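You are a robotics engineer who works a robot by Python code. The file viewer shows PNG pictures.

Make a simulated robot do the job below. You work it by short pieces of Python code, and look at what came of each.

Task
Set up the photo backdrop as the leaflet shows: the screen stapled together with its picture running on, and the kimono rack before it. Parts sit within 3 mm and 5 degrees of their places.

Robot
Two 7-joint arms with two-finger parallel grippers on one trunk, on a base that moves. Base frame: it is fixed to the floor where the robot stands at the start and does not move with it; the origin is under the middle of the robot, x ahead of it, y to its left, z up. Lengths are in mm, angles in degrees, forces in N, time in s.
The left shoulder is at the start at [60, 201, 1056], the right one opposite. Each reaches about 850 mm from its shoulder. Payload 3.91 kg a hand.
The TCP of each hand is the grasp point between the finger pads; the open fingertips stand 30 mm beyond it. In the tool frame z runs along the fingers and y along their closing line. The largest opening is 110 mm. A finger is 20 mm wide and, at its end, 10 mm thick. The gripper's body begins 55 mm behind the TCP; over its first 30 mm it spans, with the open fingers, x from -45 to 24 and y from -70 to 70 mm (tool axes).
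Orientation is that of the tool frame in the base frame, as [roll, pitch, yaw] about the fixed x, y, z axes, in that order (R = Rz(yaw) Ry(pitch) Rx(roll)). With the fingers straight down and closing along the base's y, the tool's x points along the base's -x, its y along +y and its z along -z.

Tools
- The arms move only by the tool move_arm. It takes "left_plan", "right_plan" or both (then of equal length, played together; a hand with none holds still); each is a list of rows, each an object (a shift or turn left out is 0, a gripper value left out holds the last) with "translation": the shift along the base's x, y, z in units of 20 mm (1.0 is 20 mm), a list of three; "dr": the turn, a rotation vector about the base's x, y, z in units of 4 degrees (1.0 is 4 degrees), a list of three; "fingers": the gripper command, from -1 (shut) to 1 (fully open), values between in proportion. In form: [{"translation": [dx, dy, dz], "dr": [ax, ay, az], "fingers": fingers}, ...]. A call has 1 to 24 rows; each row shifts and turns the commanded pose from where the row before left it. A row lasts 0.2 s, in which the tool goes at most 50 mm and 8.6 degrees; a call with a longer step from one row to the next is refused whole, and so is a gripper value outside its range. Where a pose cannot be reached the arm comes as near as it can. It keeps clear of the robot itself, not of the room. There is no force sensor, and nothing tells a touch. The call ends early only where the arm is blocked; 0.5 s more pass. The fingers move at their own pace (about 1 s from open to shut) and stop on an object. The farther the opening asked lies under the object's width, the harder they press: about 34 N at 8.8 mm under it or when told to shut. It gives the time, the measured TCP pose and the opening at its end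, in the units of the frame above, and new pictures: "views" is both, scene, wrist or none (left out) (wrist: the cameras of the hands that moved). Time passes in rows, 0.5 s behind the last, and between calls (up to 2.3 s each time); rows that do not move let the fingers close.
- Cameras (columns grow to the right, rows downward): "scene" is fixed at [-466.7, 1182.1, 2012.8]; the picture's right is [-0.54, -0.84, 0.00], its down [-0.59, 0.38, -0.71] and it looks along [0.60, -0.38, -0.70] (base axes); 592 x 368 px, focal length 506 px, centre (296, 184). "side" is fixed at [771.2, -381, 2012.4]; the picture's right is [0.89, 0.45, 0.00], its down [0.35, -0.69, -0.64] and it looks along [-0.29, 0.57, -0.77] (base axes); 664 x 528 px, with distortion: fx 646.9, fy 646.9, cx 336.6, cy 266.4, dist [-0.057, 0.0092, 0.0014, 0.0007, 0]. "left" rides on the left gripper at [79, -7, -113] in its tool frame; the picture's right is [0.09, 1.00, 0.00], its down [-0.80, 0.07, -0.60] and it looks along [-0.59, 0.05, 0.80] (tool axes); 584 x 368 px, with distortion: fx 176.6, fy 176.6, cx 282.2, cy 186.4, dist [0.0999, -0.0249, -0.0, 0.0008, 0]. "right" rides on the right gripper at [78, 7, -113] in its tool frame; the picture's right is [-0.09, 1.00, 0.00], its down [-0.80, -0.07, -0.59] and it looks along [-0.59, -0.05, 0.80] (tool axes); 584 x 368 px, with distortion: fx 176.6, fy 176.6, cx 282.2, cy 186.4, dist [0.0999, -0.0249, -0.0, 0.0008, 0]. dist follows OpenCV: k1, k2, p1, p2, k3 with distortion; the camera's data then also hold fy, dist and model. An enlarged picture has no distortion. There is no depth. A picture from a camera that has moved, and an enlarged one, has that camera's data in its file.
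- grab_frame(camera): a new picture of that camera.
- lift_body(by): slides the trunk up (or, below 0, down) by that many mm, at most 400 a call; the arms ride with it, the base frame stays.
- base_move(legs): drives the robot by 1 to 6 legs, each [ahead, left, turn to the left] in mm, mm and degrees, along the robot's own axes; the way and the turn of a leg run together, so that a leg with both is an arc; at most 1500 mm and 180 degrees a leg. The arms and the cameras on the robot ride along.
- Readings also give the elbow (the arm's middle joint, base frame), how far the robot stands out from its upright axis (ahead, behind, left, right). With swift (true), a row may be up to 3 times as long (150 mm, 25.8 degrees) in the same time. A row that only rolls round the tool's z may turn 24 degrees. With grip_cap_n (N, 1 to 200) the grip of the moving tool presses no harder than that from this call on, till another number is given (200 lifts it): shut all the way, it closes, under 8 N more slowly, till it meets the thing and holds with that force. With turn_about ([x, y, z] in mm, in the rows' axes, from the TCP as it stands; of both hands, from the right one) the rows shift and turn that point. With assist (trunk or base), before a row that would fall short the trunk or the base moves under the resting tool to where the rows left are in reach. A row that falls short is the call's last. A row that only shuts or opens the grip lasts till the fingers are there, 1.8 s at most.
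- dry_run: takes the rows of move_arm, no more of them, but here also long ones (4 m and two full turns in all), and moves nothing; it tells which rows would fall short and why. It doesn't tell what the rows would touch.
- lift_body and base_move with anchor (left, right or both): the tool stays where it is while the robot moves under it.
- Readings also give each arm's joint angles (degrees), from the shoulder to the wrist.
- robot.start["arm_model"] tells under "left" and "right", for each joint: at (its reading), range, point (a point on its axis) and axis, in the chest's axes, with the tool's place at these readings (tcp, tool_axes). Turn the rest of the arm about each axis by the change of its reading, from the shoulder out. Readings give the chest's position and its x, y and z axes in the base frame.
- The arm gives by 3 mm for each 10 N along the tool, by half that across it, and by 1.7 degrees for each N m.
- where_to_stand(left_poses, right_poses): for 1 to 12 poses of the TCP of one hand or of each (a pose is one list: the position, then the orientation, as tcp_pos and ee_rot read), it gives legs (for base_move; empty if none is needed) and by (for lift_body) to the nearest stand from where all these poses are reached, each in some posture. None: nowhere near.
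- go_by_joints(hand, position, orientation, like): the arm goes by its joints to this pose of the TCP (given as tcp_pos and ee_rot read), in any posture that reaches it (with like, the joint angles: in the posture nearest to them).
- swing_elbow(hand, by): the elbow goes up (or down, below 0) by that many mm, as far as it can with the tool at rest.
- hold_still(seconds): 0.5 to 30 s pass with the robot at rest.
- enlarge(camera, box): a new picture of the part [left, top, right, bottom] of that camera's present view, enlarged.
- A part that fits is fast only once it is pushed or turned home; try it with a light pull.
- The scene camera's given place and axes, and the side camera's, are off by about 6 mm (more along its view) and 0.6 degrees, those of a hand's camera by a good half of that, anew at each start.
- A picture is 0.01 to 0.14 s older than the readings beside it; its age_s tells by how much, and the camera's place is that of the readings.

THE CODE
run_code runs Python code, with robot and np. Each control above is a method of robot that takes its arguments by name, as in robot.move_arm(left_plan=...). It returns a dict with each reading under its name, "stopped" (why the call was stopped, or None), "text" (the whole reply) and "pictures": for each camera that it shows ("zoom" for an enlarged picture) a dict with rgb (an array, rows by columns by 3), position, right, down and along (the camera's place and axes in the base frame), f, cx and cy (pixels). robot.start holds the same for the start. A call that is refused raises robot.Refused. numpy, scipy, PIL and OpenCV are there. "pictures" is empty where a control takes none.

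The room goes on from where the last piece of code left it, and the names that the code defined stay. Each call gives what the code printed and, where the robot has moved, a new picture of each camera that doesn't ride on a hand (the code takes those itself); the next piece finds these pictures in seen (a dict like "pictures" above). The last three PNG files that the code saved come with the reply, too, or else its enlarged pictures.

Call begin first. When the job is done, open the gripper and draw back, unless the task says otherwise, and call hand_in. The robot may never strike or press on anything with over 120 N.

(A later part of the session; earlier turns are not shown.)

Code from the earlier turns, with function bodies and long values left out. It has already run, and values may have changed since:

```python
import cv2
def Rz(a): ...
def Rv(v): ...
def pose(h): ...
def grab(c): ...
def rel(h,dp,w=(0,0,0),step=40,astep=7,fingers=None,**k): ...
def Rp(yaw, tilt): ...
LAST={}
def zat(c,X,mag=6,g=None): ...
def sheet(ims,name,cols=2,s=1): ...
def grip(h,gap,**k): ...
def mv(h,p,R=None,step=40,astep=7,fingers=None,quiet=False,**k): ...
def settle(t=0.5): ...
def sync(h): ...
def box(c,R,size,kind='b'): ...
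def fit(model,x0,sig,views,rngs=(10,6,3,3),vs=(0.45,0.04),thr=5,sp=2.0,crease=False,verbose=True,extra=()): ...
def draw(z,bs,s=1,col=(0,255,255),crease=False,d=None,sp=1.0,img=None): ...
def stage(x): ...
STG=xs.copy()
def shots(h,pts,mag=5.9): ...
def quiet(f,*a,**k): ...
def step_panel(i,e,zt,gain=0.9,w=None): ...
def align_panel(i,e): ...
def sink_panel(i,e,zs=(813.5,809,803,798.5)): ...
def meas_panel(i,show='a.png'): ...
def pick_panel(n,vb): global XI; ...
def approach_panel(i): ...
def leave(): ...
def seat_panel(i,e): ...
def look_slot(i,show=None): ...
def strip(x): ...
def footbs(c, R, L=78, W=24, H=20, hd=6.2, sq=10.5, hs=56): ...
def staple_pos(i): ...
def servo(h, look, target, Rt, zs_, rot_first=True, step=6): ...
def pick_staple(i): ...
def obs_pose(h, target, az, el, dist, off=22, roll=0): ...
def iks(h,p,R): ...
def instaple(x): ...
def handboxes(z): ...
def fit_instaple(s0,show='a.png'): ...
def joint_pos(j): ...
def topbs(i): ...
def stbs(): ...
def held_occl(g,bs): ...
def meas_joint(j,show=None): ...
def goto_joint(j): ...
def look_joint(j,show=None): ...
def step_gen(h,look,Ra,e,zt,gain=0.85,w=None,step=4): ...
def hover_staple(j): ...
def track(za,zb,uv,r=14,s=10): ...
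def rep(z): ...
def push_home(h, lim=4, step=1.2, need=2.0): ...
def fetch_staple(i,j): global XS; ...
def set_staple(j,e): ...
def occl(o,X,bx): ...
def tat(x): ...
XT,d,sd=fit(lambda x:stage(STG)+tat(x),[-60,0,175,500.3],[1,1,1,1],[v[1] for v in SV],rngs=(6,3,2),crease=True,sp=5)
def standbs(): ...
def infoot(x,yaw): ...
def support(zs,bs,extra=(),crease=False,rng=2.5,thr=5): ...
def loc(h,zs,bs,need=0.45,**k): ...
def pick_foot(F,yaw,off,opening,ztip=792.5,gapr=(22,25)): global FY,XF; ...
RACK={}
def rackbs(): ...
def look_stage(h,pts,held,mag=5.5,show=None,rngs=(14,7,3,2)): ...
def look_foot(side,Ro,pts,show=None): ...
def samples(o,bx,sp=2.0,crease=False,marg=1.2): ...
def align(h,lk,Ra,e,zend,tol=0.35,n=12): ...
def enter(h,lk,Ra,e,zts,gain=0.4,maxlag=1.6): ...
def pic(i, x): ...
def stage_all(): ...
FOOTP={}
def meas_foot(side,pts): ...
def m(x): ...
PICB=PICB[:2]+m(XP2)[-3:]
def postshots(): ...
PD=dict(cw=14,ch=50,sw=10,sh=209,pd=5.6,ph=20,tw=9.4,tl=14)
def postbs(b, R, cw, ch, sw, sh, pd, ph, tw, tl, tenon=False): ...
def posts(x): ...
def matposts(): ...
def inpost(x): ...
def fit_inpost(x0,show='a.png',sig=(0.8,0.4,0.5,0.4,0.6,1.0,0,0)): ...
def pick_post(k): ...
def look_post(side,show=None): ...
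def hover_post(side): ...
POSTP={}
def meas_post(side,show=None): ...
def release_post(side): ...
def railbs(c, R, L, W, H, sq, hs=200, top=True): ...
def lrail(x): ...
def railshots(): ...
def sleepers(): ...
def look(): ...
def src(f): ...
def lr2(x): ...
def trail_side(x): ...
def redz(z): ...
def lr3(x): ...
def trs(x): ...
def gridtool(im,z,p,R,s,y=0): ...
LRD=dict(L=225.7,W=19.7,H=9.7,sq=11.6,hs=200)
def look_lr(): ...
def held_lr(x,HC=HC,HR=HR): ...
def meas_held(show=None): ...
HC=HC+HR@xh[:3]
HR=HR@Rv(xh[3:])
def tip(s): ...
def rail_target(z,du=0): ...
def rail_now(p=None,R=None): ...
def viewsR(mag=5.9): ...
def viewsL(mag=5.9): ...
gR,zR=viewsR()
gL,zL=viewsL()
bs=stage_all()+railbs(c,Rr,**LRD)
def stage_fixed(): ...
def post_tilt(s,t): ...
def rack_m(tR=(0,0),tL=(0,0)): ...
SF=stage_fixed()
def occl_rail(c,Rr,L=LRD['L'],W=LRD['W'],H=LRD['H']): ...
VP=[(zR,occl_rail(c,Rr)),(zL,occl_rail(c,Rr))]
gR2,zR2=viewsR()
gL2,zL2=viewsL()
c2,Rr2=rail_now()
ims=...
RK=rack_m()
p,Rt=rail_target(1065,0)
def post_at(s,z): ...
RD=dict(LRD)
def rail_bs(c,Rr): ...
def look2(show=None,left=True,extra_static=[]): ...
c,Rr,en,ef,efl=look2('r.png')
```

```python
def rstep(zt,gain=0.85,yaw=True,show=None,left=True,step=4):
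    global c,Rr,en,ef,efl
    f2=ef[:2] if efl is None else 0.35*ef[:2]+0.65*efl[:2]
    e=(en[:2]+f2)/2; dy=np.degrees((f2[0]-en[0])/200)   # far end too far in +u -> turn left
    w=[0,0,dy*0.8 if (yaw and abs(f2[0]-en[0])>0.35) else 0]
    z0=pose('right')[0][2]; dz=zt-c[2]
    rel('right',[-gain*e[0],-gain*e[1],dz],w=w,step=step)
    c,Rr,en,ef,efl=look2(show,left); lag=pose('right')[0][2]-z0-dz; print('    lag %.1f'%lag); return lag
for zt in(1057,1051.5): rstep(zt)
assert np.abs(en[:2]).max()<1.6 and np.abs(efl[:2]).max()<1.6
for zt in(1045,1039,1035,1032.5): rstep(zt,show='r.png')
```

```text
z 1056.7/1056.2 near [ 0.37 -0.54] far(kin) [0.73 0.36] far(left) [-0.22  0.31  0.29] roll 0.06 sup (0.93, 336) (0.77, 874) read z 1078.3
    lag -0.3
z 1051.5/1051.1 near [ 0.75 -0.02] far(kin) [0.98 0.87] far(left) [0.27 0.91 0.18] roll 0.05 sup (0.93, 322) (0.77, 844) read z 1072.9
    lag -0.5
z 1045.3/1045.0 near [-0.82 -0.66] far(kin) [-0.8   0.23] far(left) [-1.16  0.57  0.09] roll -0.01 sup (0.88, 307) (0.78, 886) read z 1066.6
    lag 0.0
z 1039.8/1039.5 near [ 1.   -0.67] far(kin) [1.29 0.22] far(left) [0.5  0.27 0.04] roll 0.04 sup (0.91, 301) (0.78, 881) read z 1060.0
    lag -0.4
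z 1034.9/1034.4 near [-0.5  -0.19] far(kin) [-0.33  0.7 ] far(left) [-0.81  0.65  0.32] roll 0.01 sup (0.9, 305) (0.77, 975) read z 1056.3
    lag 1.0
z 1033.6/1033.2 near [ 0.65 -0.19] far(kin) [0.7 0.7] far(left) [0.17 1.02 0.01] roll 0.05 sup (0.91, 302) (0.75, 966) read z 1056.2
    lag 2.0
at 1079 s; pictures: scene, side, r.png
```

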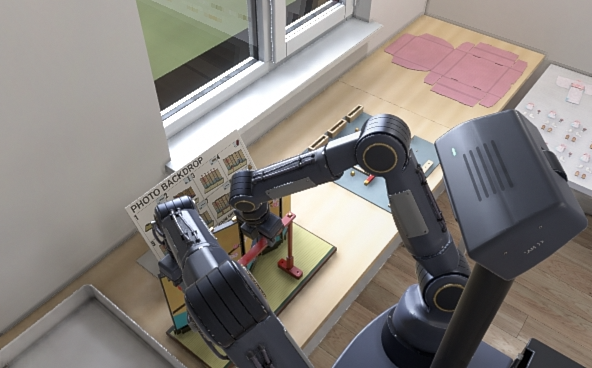

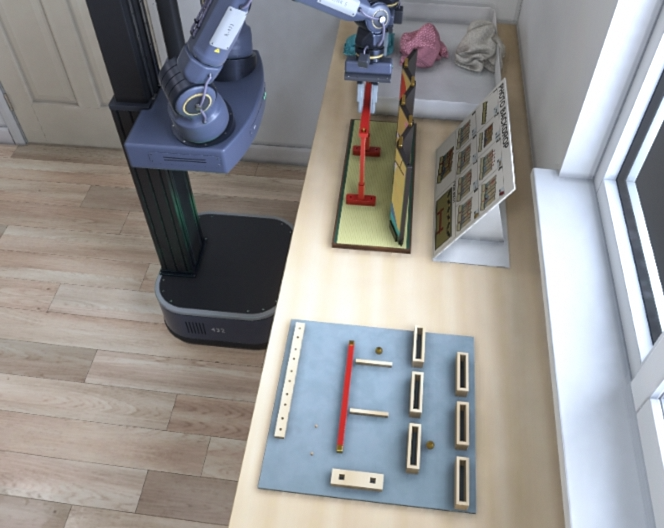

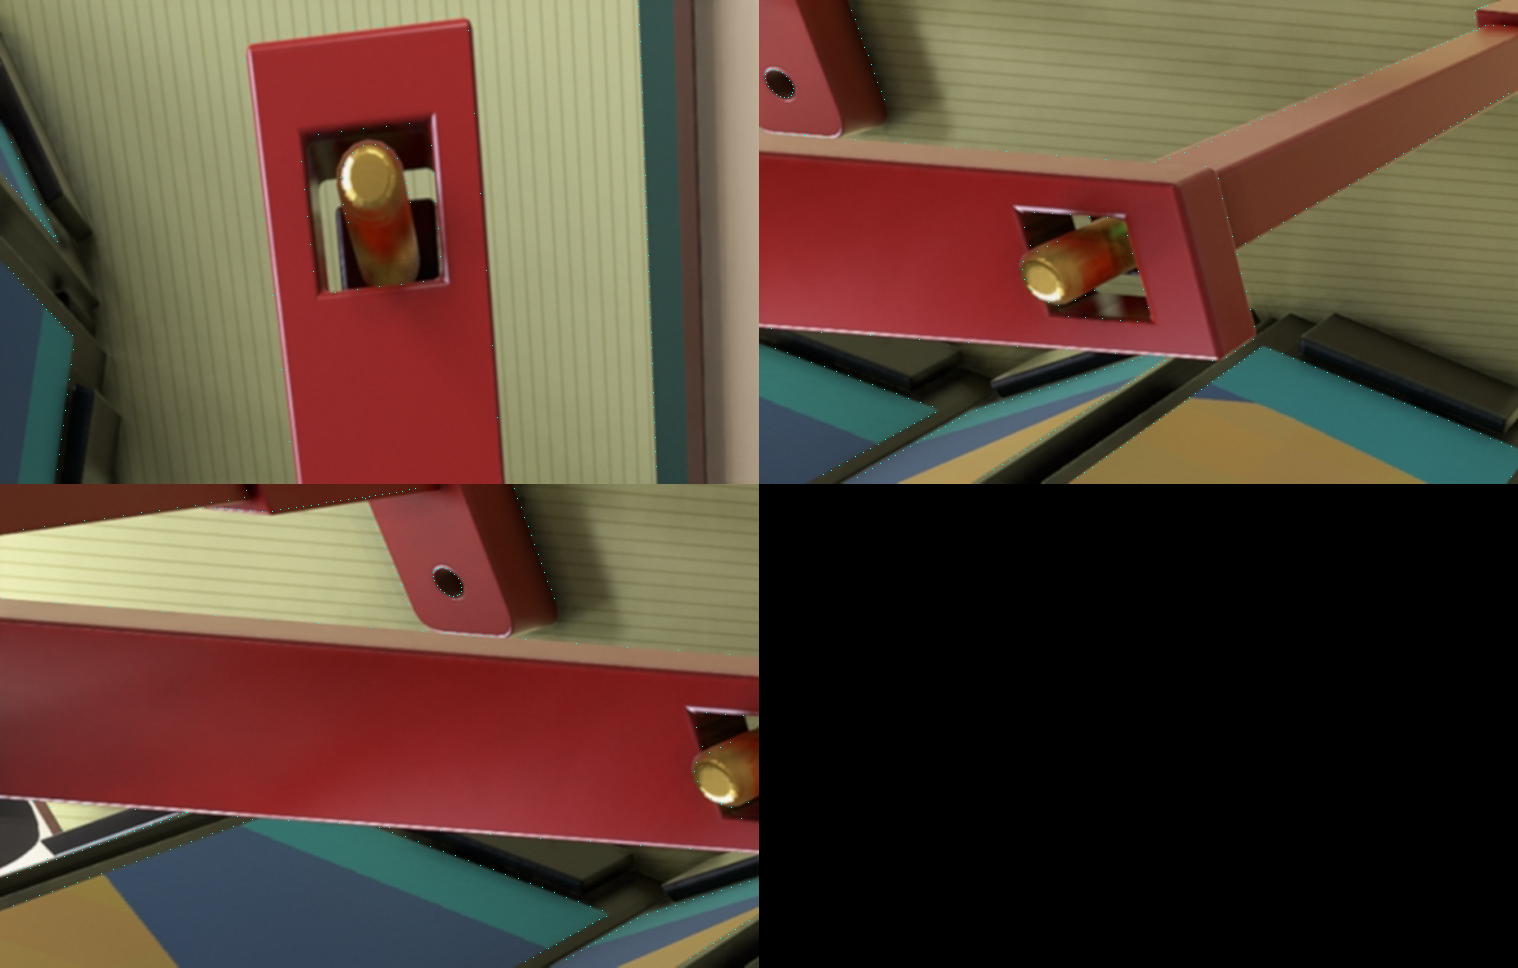

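```python
rstep(1031.3,gain=0.35,yaw=False,show='r.png')
```

```text
z 1030.8/1030.5 near [-0.14 -1.06] far(kin) [-0.07 -0.17] far(left) [-0.32 -0.   -0.05] roll 0.01 sup (0.87, 306) (0.75, 1007) read z 1050.6
    lag -3.5
at 1080 s; pictures: scene, side, r.png
```

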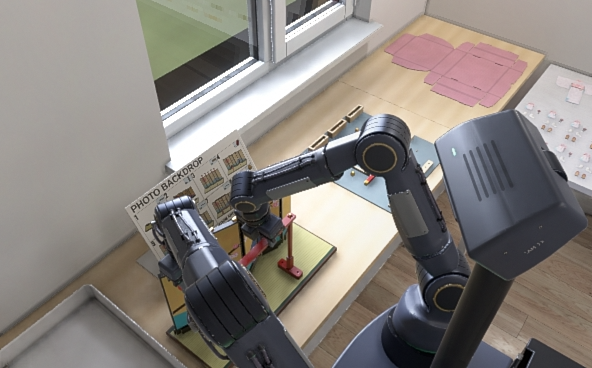

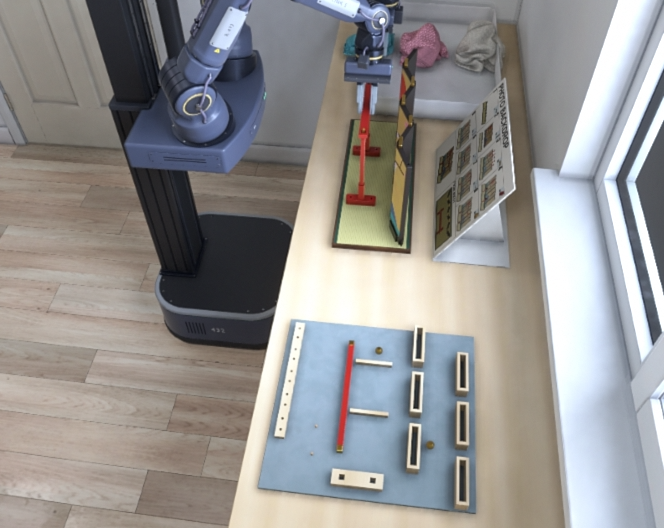

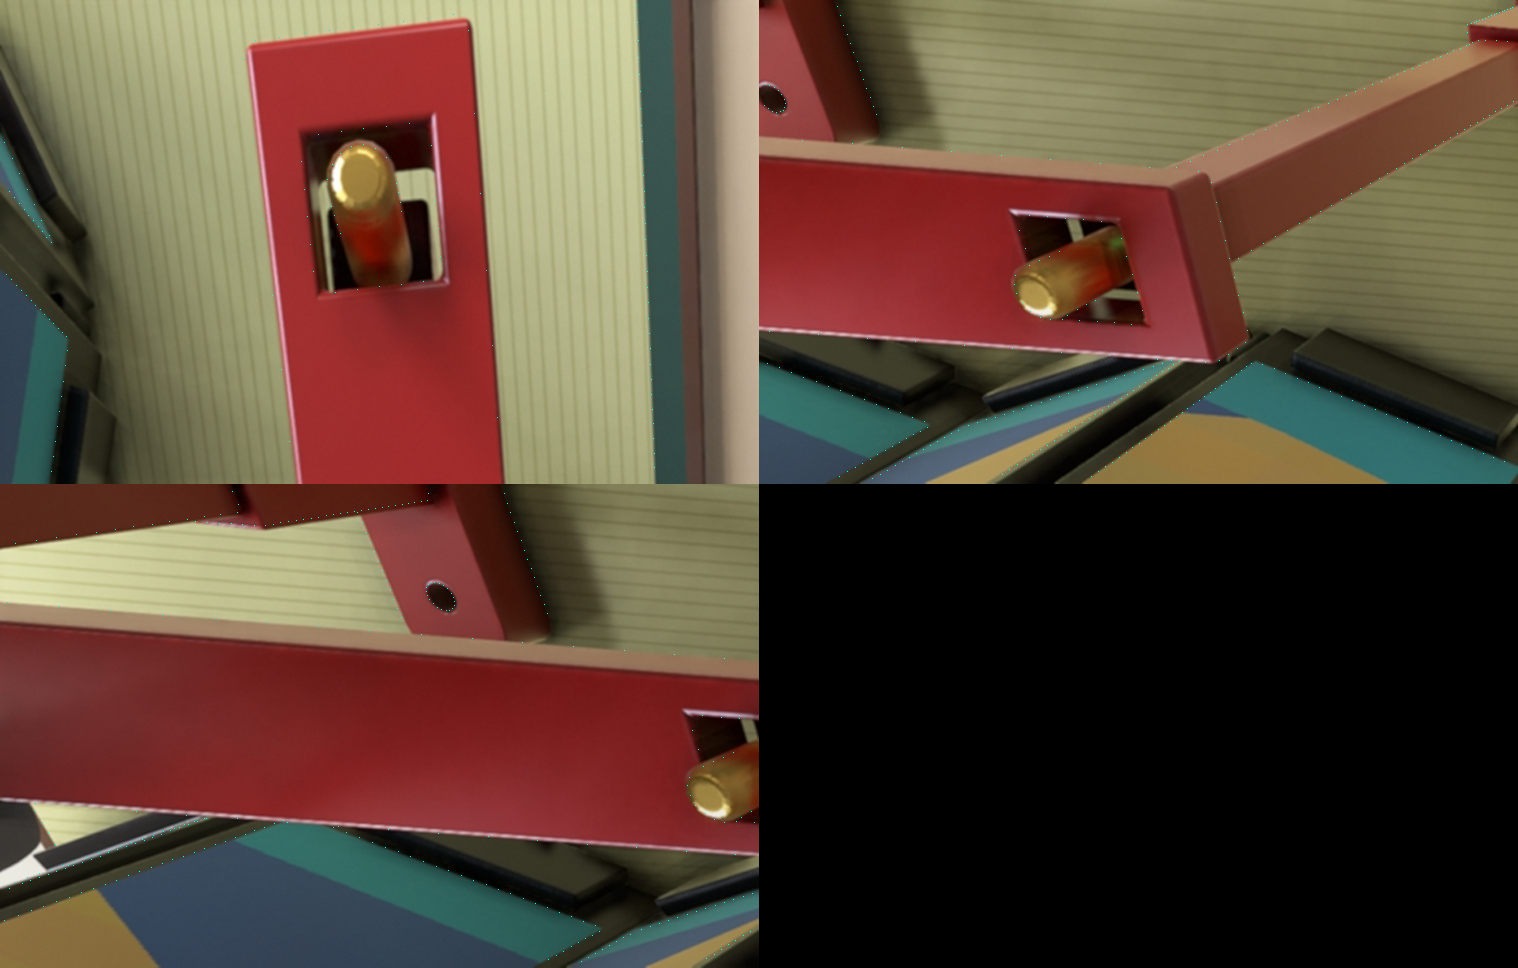

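```python
rel('right',[0.05,0.45,0],step=4)
c,Rr,en,ef,efl=look2()
def closeups(name,extra=None):
    zr=zat('right',c-100*Rr[:,1],12); zl=zat('left',c+100*Rr[:,1],12)
    ims=[cv2.resize((255*(z['rgb']/255.)**0.6).astype(np.uint8),None,fx=1.3,fy=1.3,interpolation=cv2.INTER_CUBIC) for z in(zr,zl)]
    sheet(ims,name); return zr,zl
zr,zl=closeups('r.png')
```

```text
z 1030.9/1030.4 near [0.38 0.16] far(kin) [0.52 1.05] far(left) [0.15 1.07 0.23] roll 0.03 sup (0.91, 299) (0.75, 1013) read z 1051.5
at 1081 s; pictures: scene, side, r.png
```

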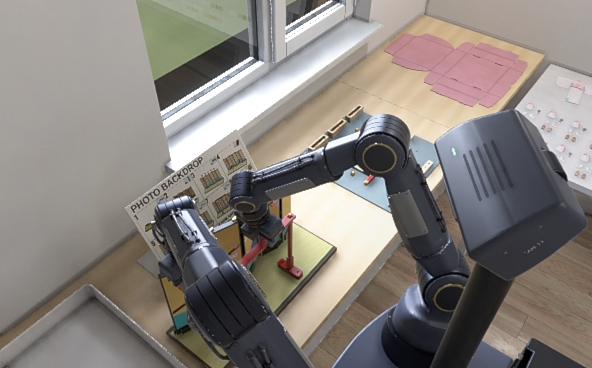

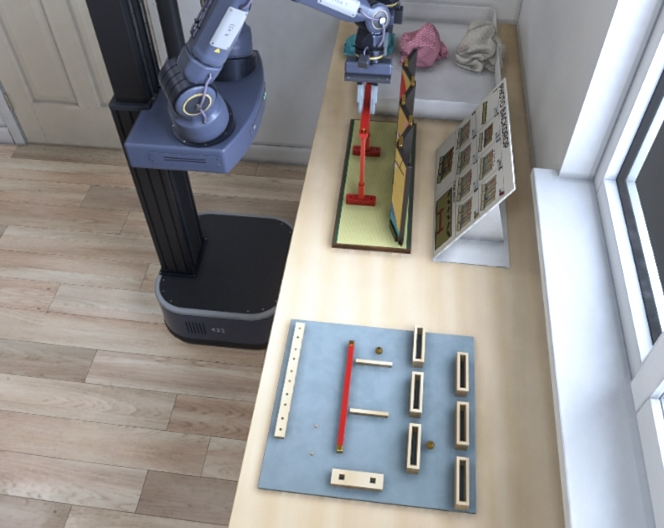

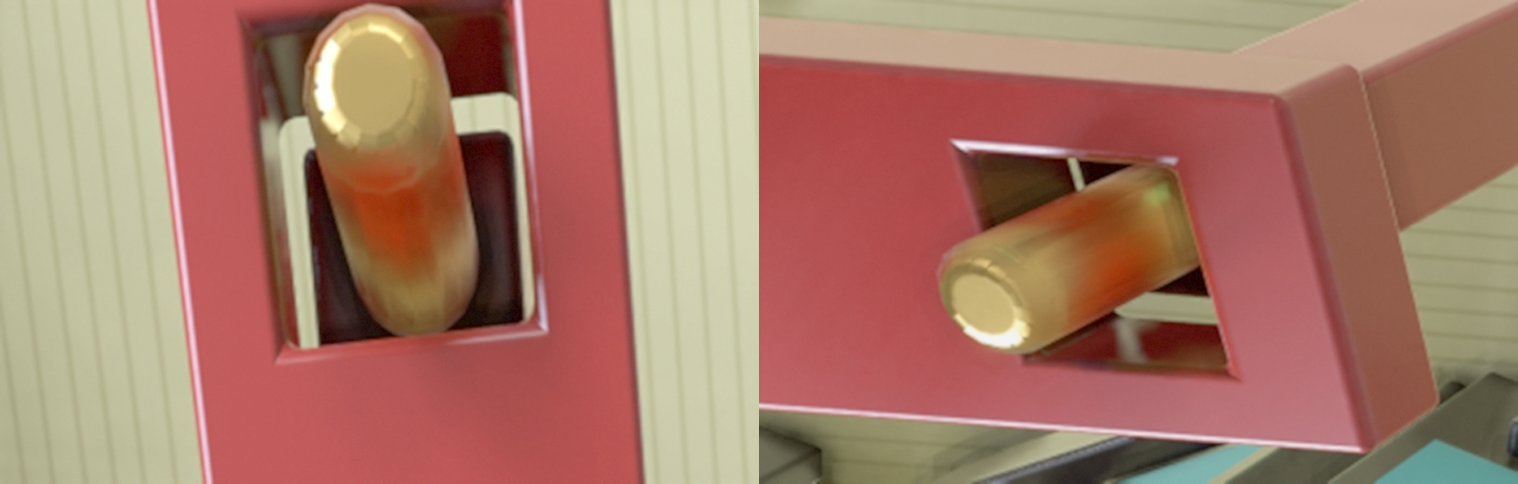

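```python
rel('right',[0,0,-2.4],step=1.2)
c,Rr,en,ef,efl=look2(); zr,zl=closeups('r.png')
```

```text
z 1028.3/1029.6 near [0.23 0.24] far(kin) [0.3  1.12] far(left) [-0.02  1.24  0.11] roll -0.05 sup (0.89, 301) (0.74, 1010) read z 1050.5
at 1082 s; pictures: scene, side, r.png
```

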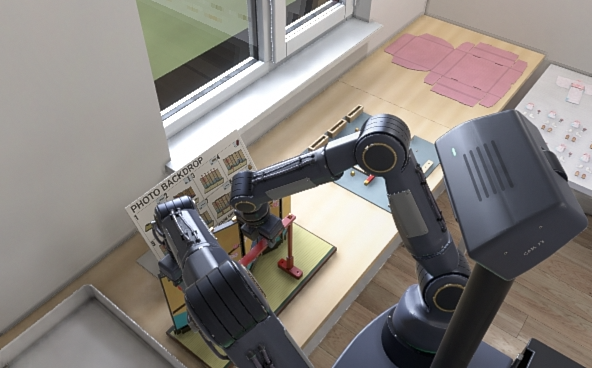

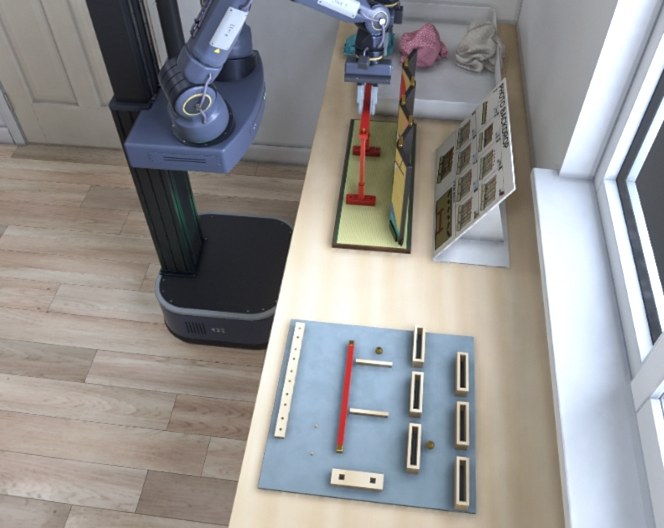

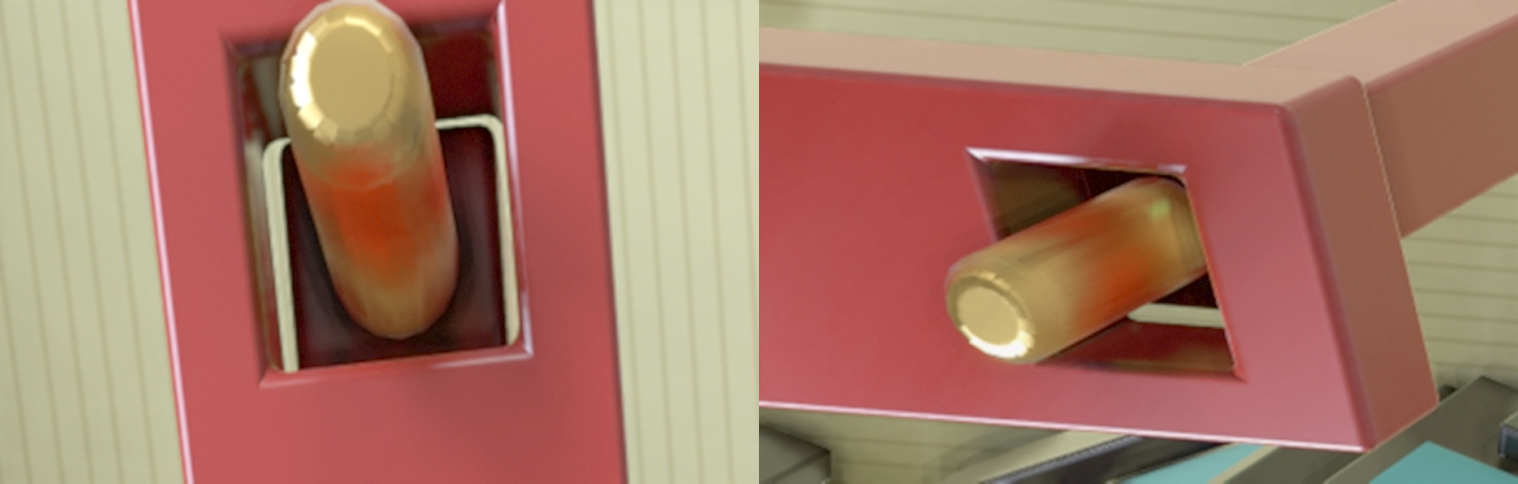

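```python
rel('right',[-0.05,-0.35,0.8],step=1.2)
c,Rr,en,ef,efl=look2()
if efl[1]<0.75 and en[1]>-1.0:
    rel('right',[0,0,-2.2],step=1.2); c,Rr,en,ef,efl=look2()
zr,zl=closeups('r.png')
```

```text
z 1028.4/1029.6 near [0.19 0.22] far(kin) [0.14 1.09] far(left) [-0.03  1.21  0.16] roll -0.05 sup (0.88, 301) (0.74, 1021) read z 1050.5
at 1083 s; pictures: scene, side, r.png
```

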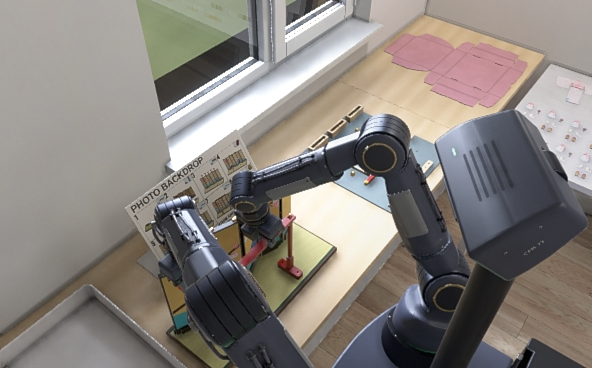

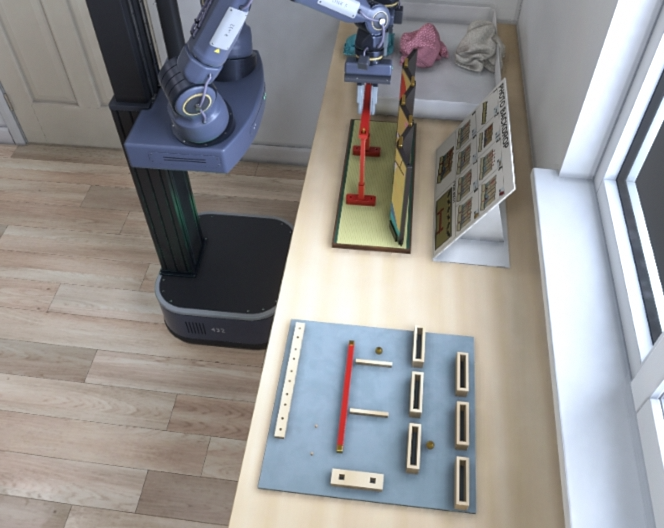

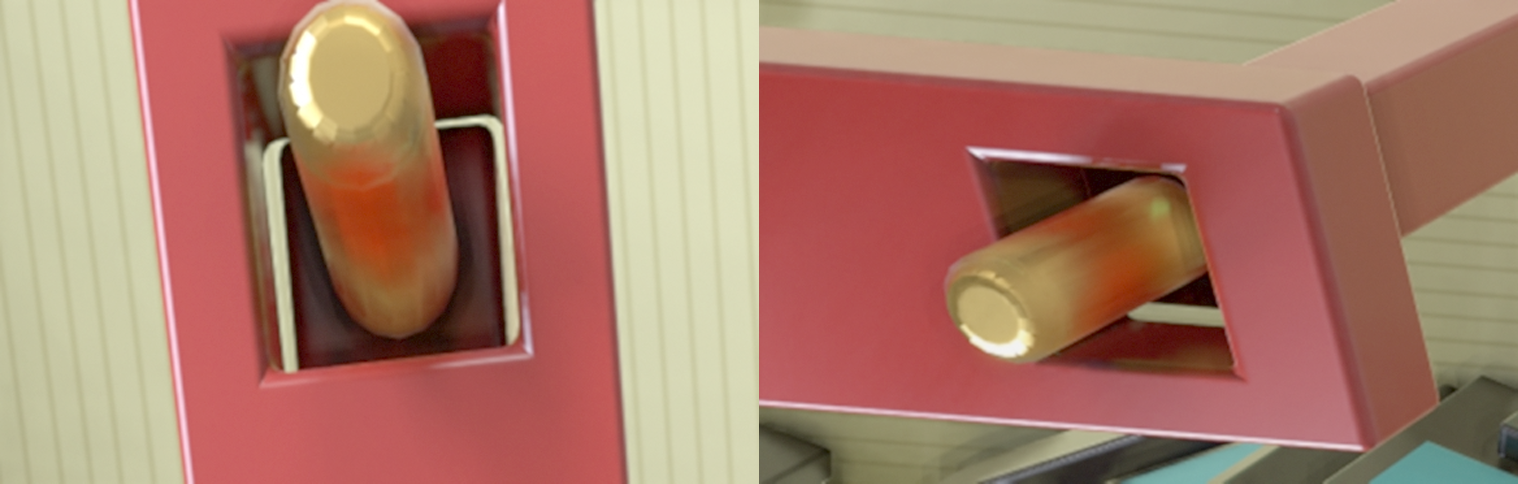

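```python
rel('right',[0,-0.35,0.7],step=1.2)
c,Rr,en,ef,efl=look2()
zr,zl=closeups('r.png')
```

```text
z 1029.4/1029.6 near [-0.25 -0.62] far(kin) [-0.23  0.27] far(left) [0.01 0.63 0.07] roll 0.00 sup (0.89, 300) (0.74, 1014) read z 1051.3
at 1084 s; pictures: scene, side, r.png
```

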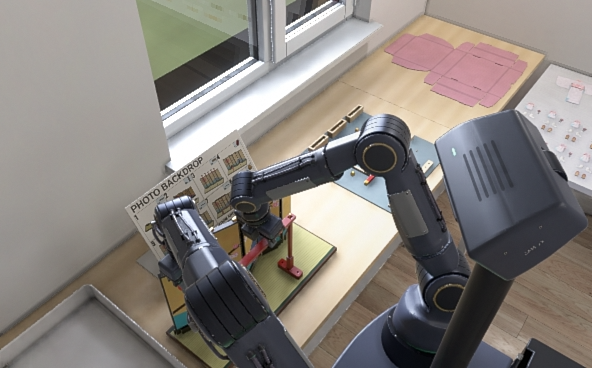

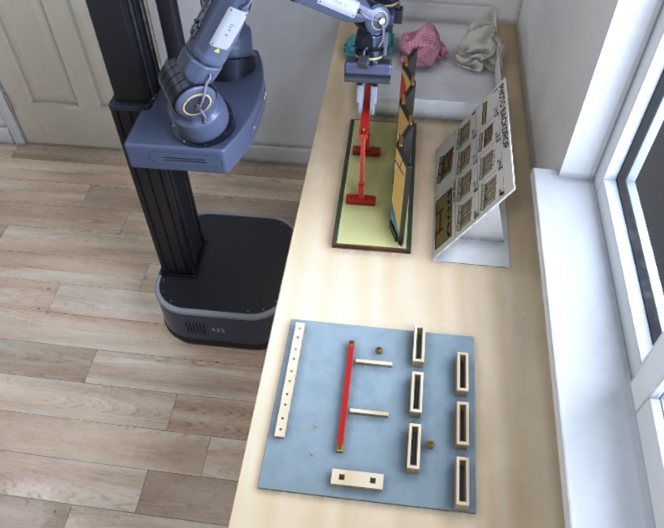

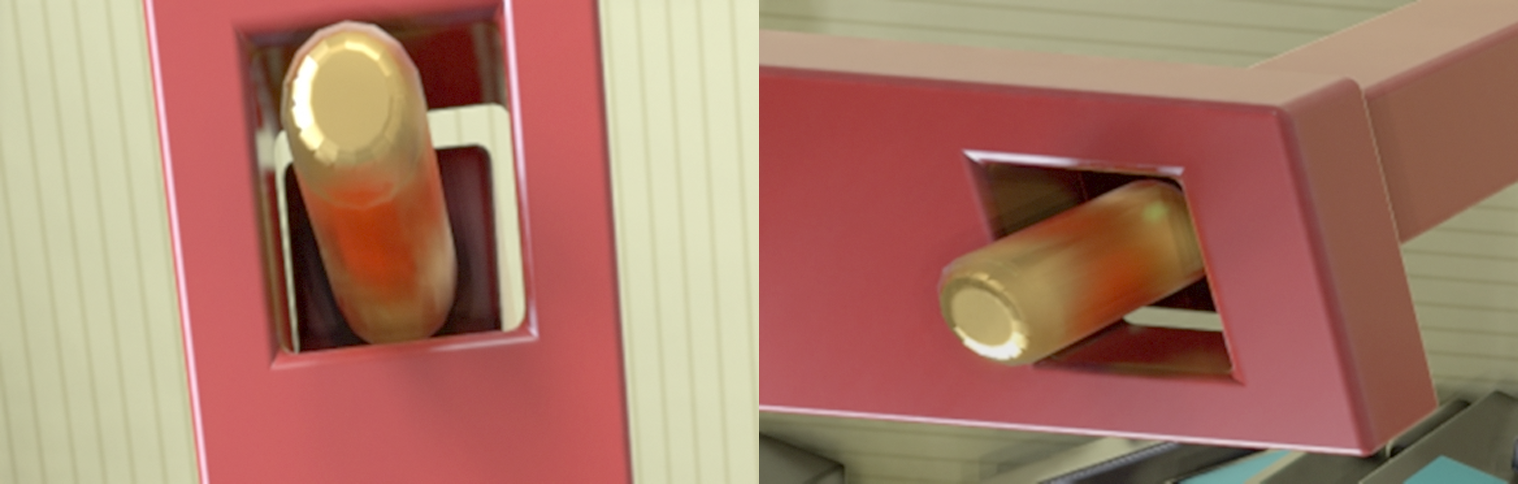

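```python
rel('right',[0.1,0.1,3.8],w=[-0.86,0,0],step=1.2)
c,Rr,en,ef,efl=look2()
zr,zl=closeups('r.png')
```

```text
z 1034.5/1031.5 near [ 0.23 -1.29] far(kin) [ 0.32 -0.41] far(left) [ 0.06 -0.38  0.28] roll 0.13 sup (0.9, 300) (0.76, 993) read z 1054.8
at 1086 s; pictures: scene, side, r.png
```

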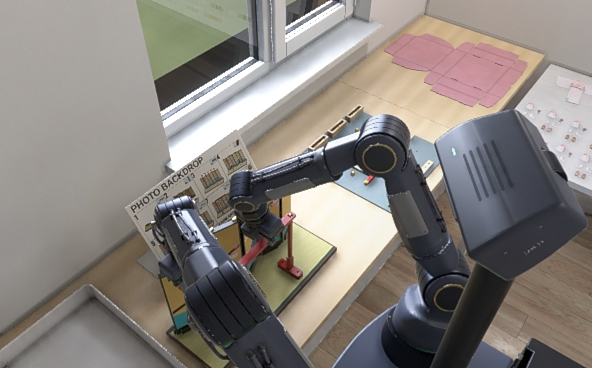

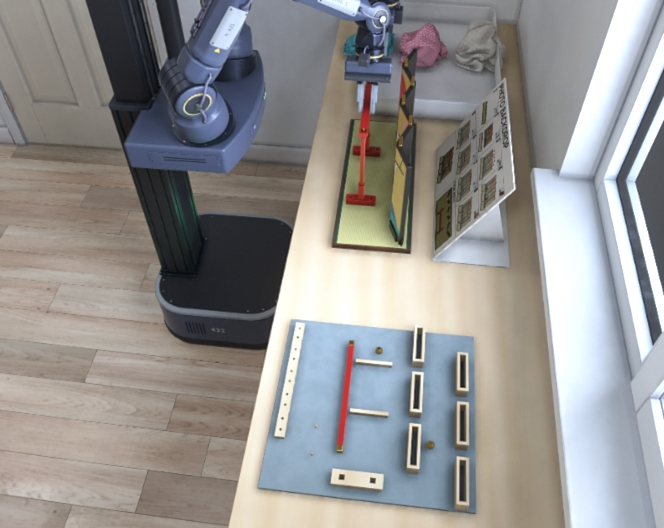

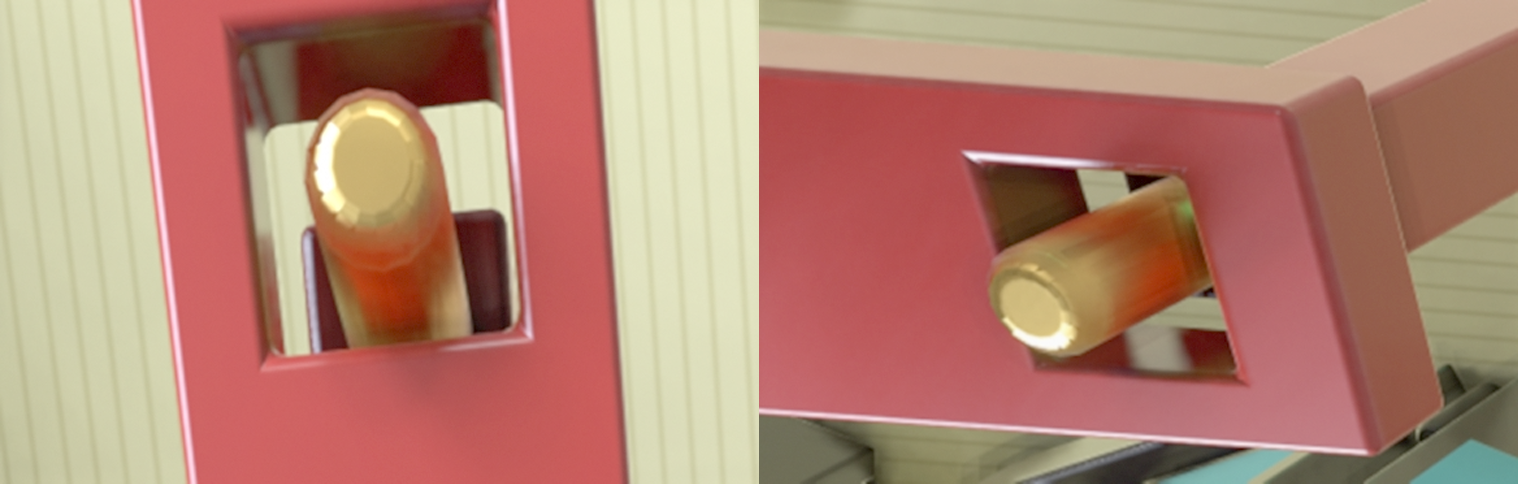

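```python
rel('right',[-0.05,0.05,-3.7],step=1.2)
c,Rr,en,ef,efl=look2()
zr,zl=closeups('r.png')
```

```text
z 1030.8/1027.6 near [-0.13 -0.49] far(kin) [-0.13  0.38] far(left) [-0.25  0.24  0.24] roll 0.15 sup (0.9, 299) (0.75, 1036) read z 1050.7
at 1087 s; pictures: scene, side, r.png
```

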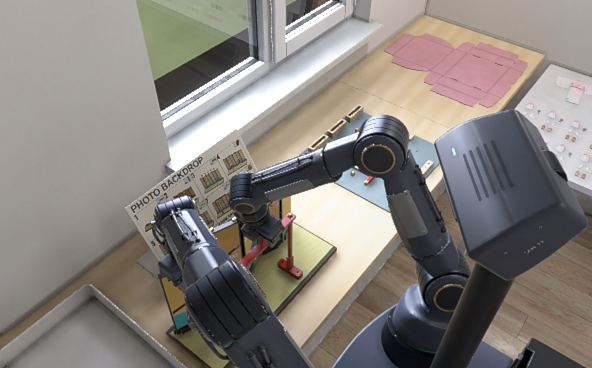

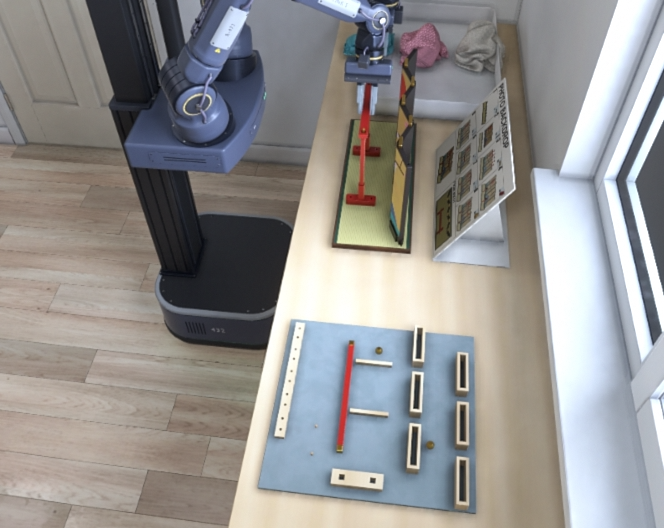

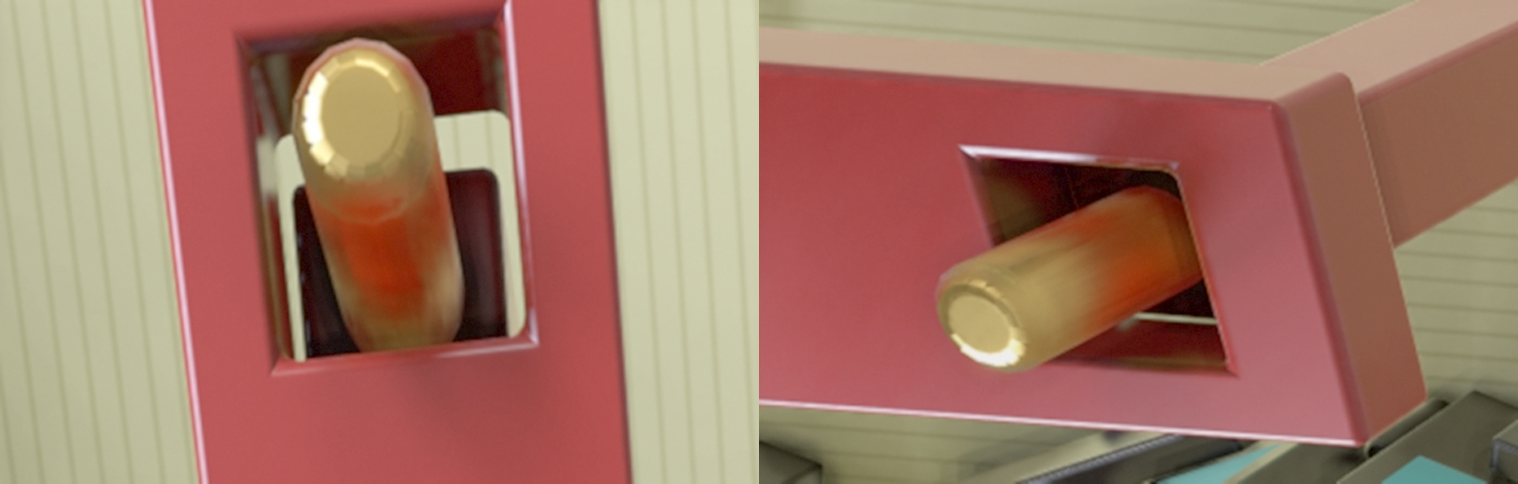

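```python
rel('right',[0.0,0.85,-0.3],step=1.2)
c,Rr,en,ef,efl=look2()
zr,zl=closeups('r1.png')
if -0.2<en[1]<0.9:
    rel('right',[0,0,-3.2],step=1.2); c,Rr,en,ef,efl=look2(); zr,zl=closeups('r2.png')
```

```text
z 1030.7/1027.6 near [-0.09 -0.62] far(kin) [-0.1   0.26] far(left) [-0.19  0.2   0.2 ] roll 0.15 sup (0.91, 300) (0.75, 1036) read z 1050.7
at 1088 s; pictures: scene, side, r1.png
```

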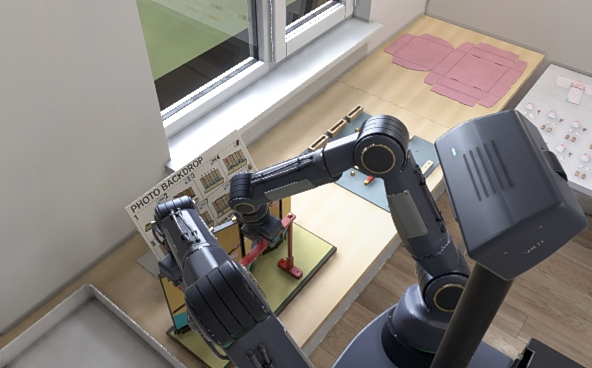

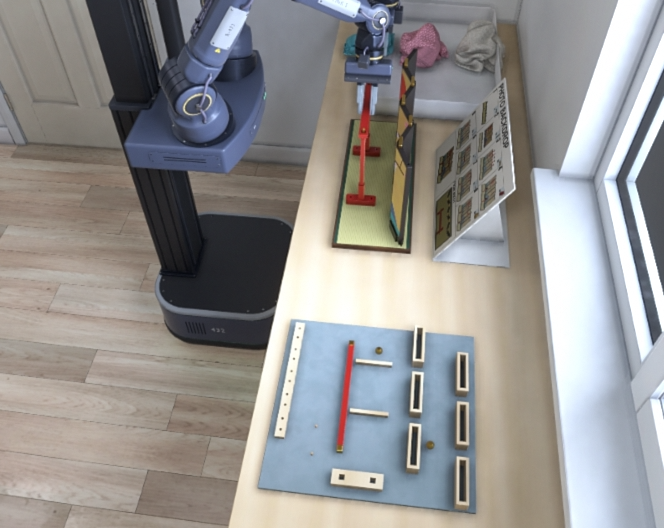

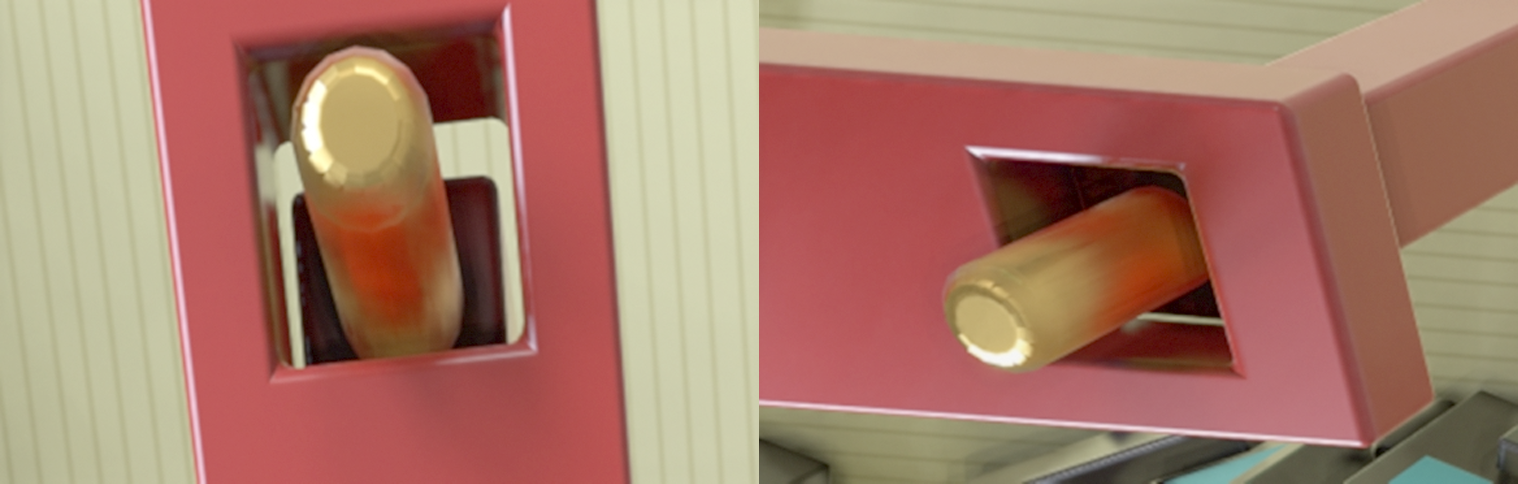

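```python
rel('right',[0.0,0.3,-0.3],step=1.2)
c,Rr,en,ef,efl=look2()
zr,zl=closeups('r1.png')
if -0.1<en[1]<1.0:
    rel('right',[0,0,-3.2],step=1.2); c,Rr,en,ef,efl=look2(); zr,zl=closeups('r2.png')
```

```text
z 1030.2/1027.1 near [0.37 0.26] far(kin) [0.34 1.13] far(left) [0.11 0.84 0.34] roll 0.14 sup (0.9, 306) (0.73, 1016) read z 1050.2
z 1027.0/1023.9 near [0.47 0.19] far(kin) [0.58 1.06] far(left) [0.33 0.74 0.4 ] roll 0.14 sup (0.91, 290) (0.74, 1044) read z 1047.2
at 1091 s; pictures: scene, side, r1.png, r2.png
```

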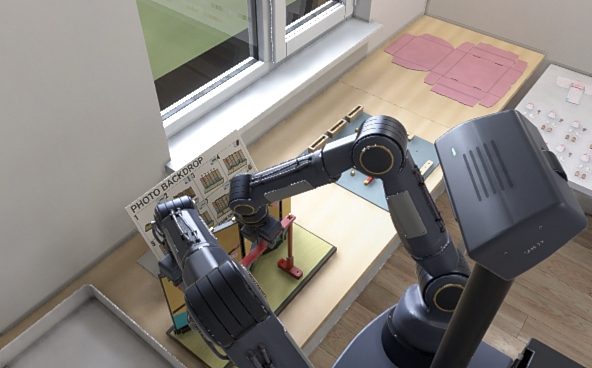

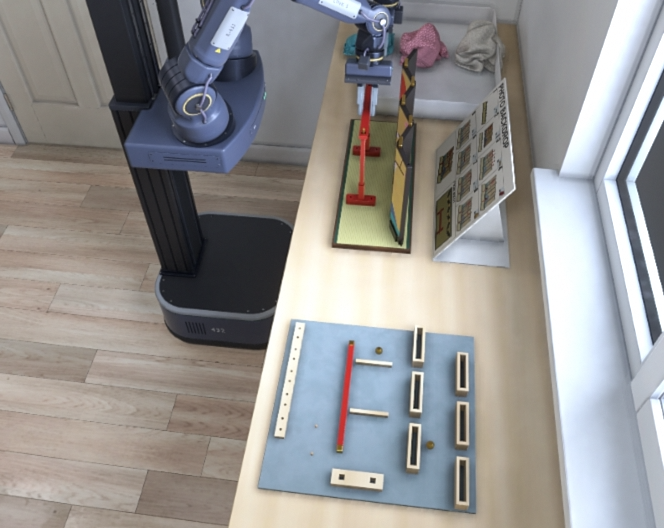

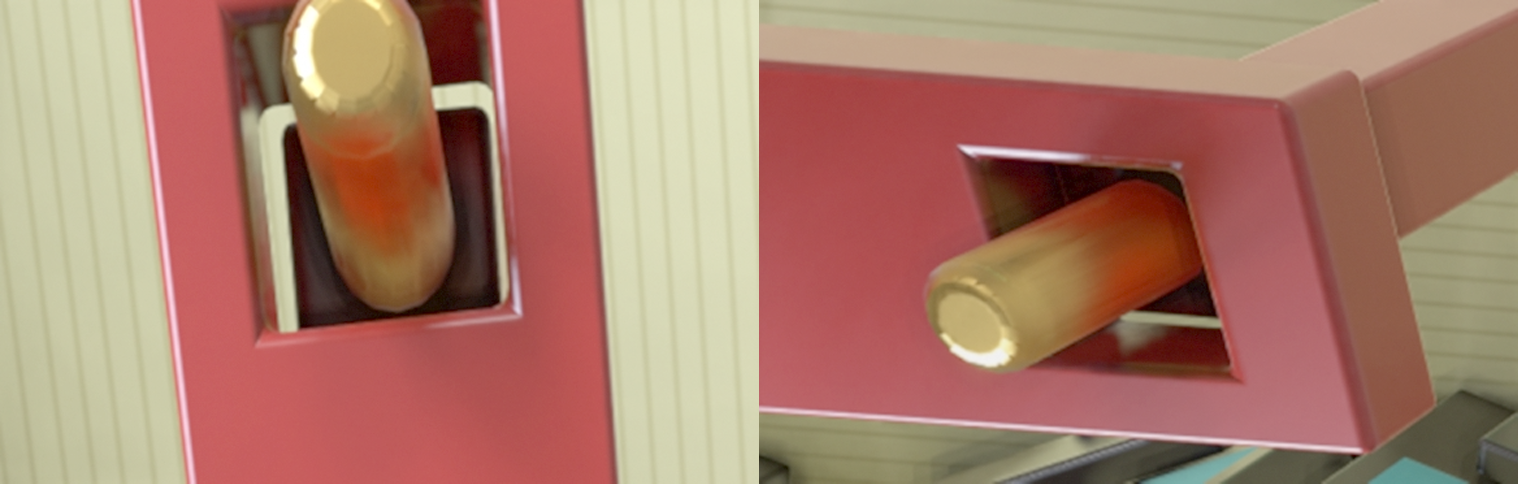

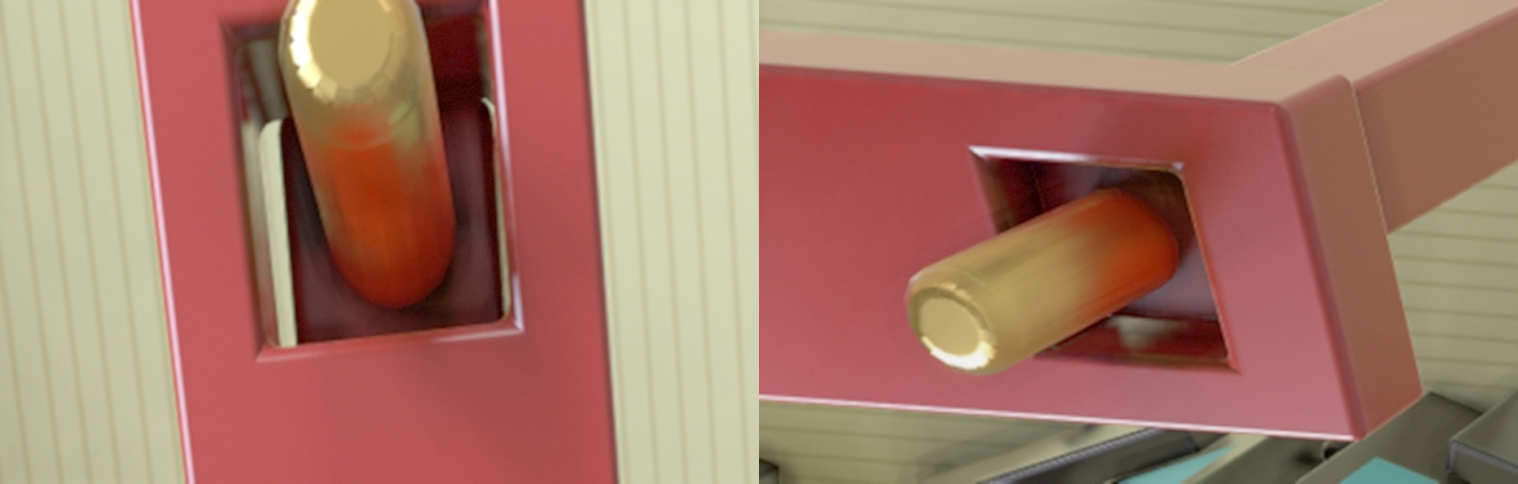

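```python
rel('right',[-0.25,-0.6,-5],w=[0.9,-0.1,0],step=2)
c,Rr,en,ef,efl=look2()
for zt in(1008,990,970,950):
    lag=rstep(zt,gain=0.45,yaw=False,step=4)
    assert lag<2.5
sheet([grab('right'),grab('left')],'r.png',cols=1,s=1.8)
```

```text
z 1020.4/1019.6 near [-0.13 -0.19] far(kin) [-0.16  0.7 ] far(left) [-0.3   0.47  0.46] roll 0.11 sup (0.89, 290) (0.75, 1034) read z 1041.0
z 1008.8/1009.3 near [-0.32 -0.75] far(kin) [-0.6   0.13] far(left) [-0.44  0.42 -0.19] roll -0.18 sup (0.84, 296) (0.78, 1029) read z 1030.8
    lag 1.8
z 989.8/990.2 near [-0.15 -0.21] far(kin) [-0.41  0.66] far(left) [-0.26  0.43  0.09] roll -0.17 sup (0.86, 259) (0.77, 1011) read z 1010.3
    lag -1.5
z 969.6/970.1 near [ 0.28 -0.1 ] far(kin) [0.06 0.77] far(left) [-0.13  0.35 -0.  ] roll -0.21 sup (0.86, 236) (0.78, 937) read z 991.4
    lag 1.1
z 949.8/950.1 near [0.04 0.48] far(kin) [-0.25  1.35] far(left) [-0.35  1.14 -0.11] roll -0.22 sup (0.92, 252) (0.72, 875) read z 971.7
    lag 0.2
at 1099 s; pictures: scene, side, r.png
```

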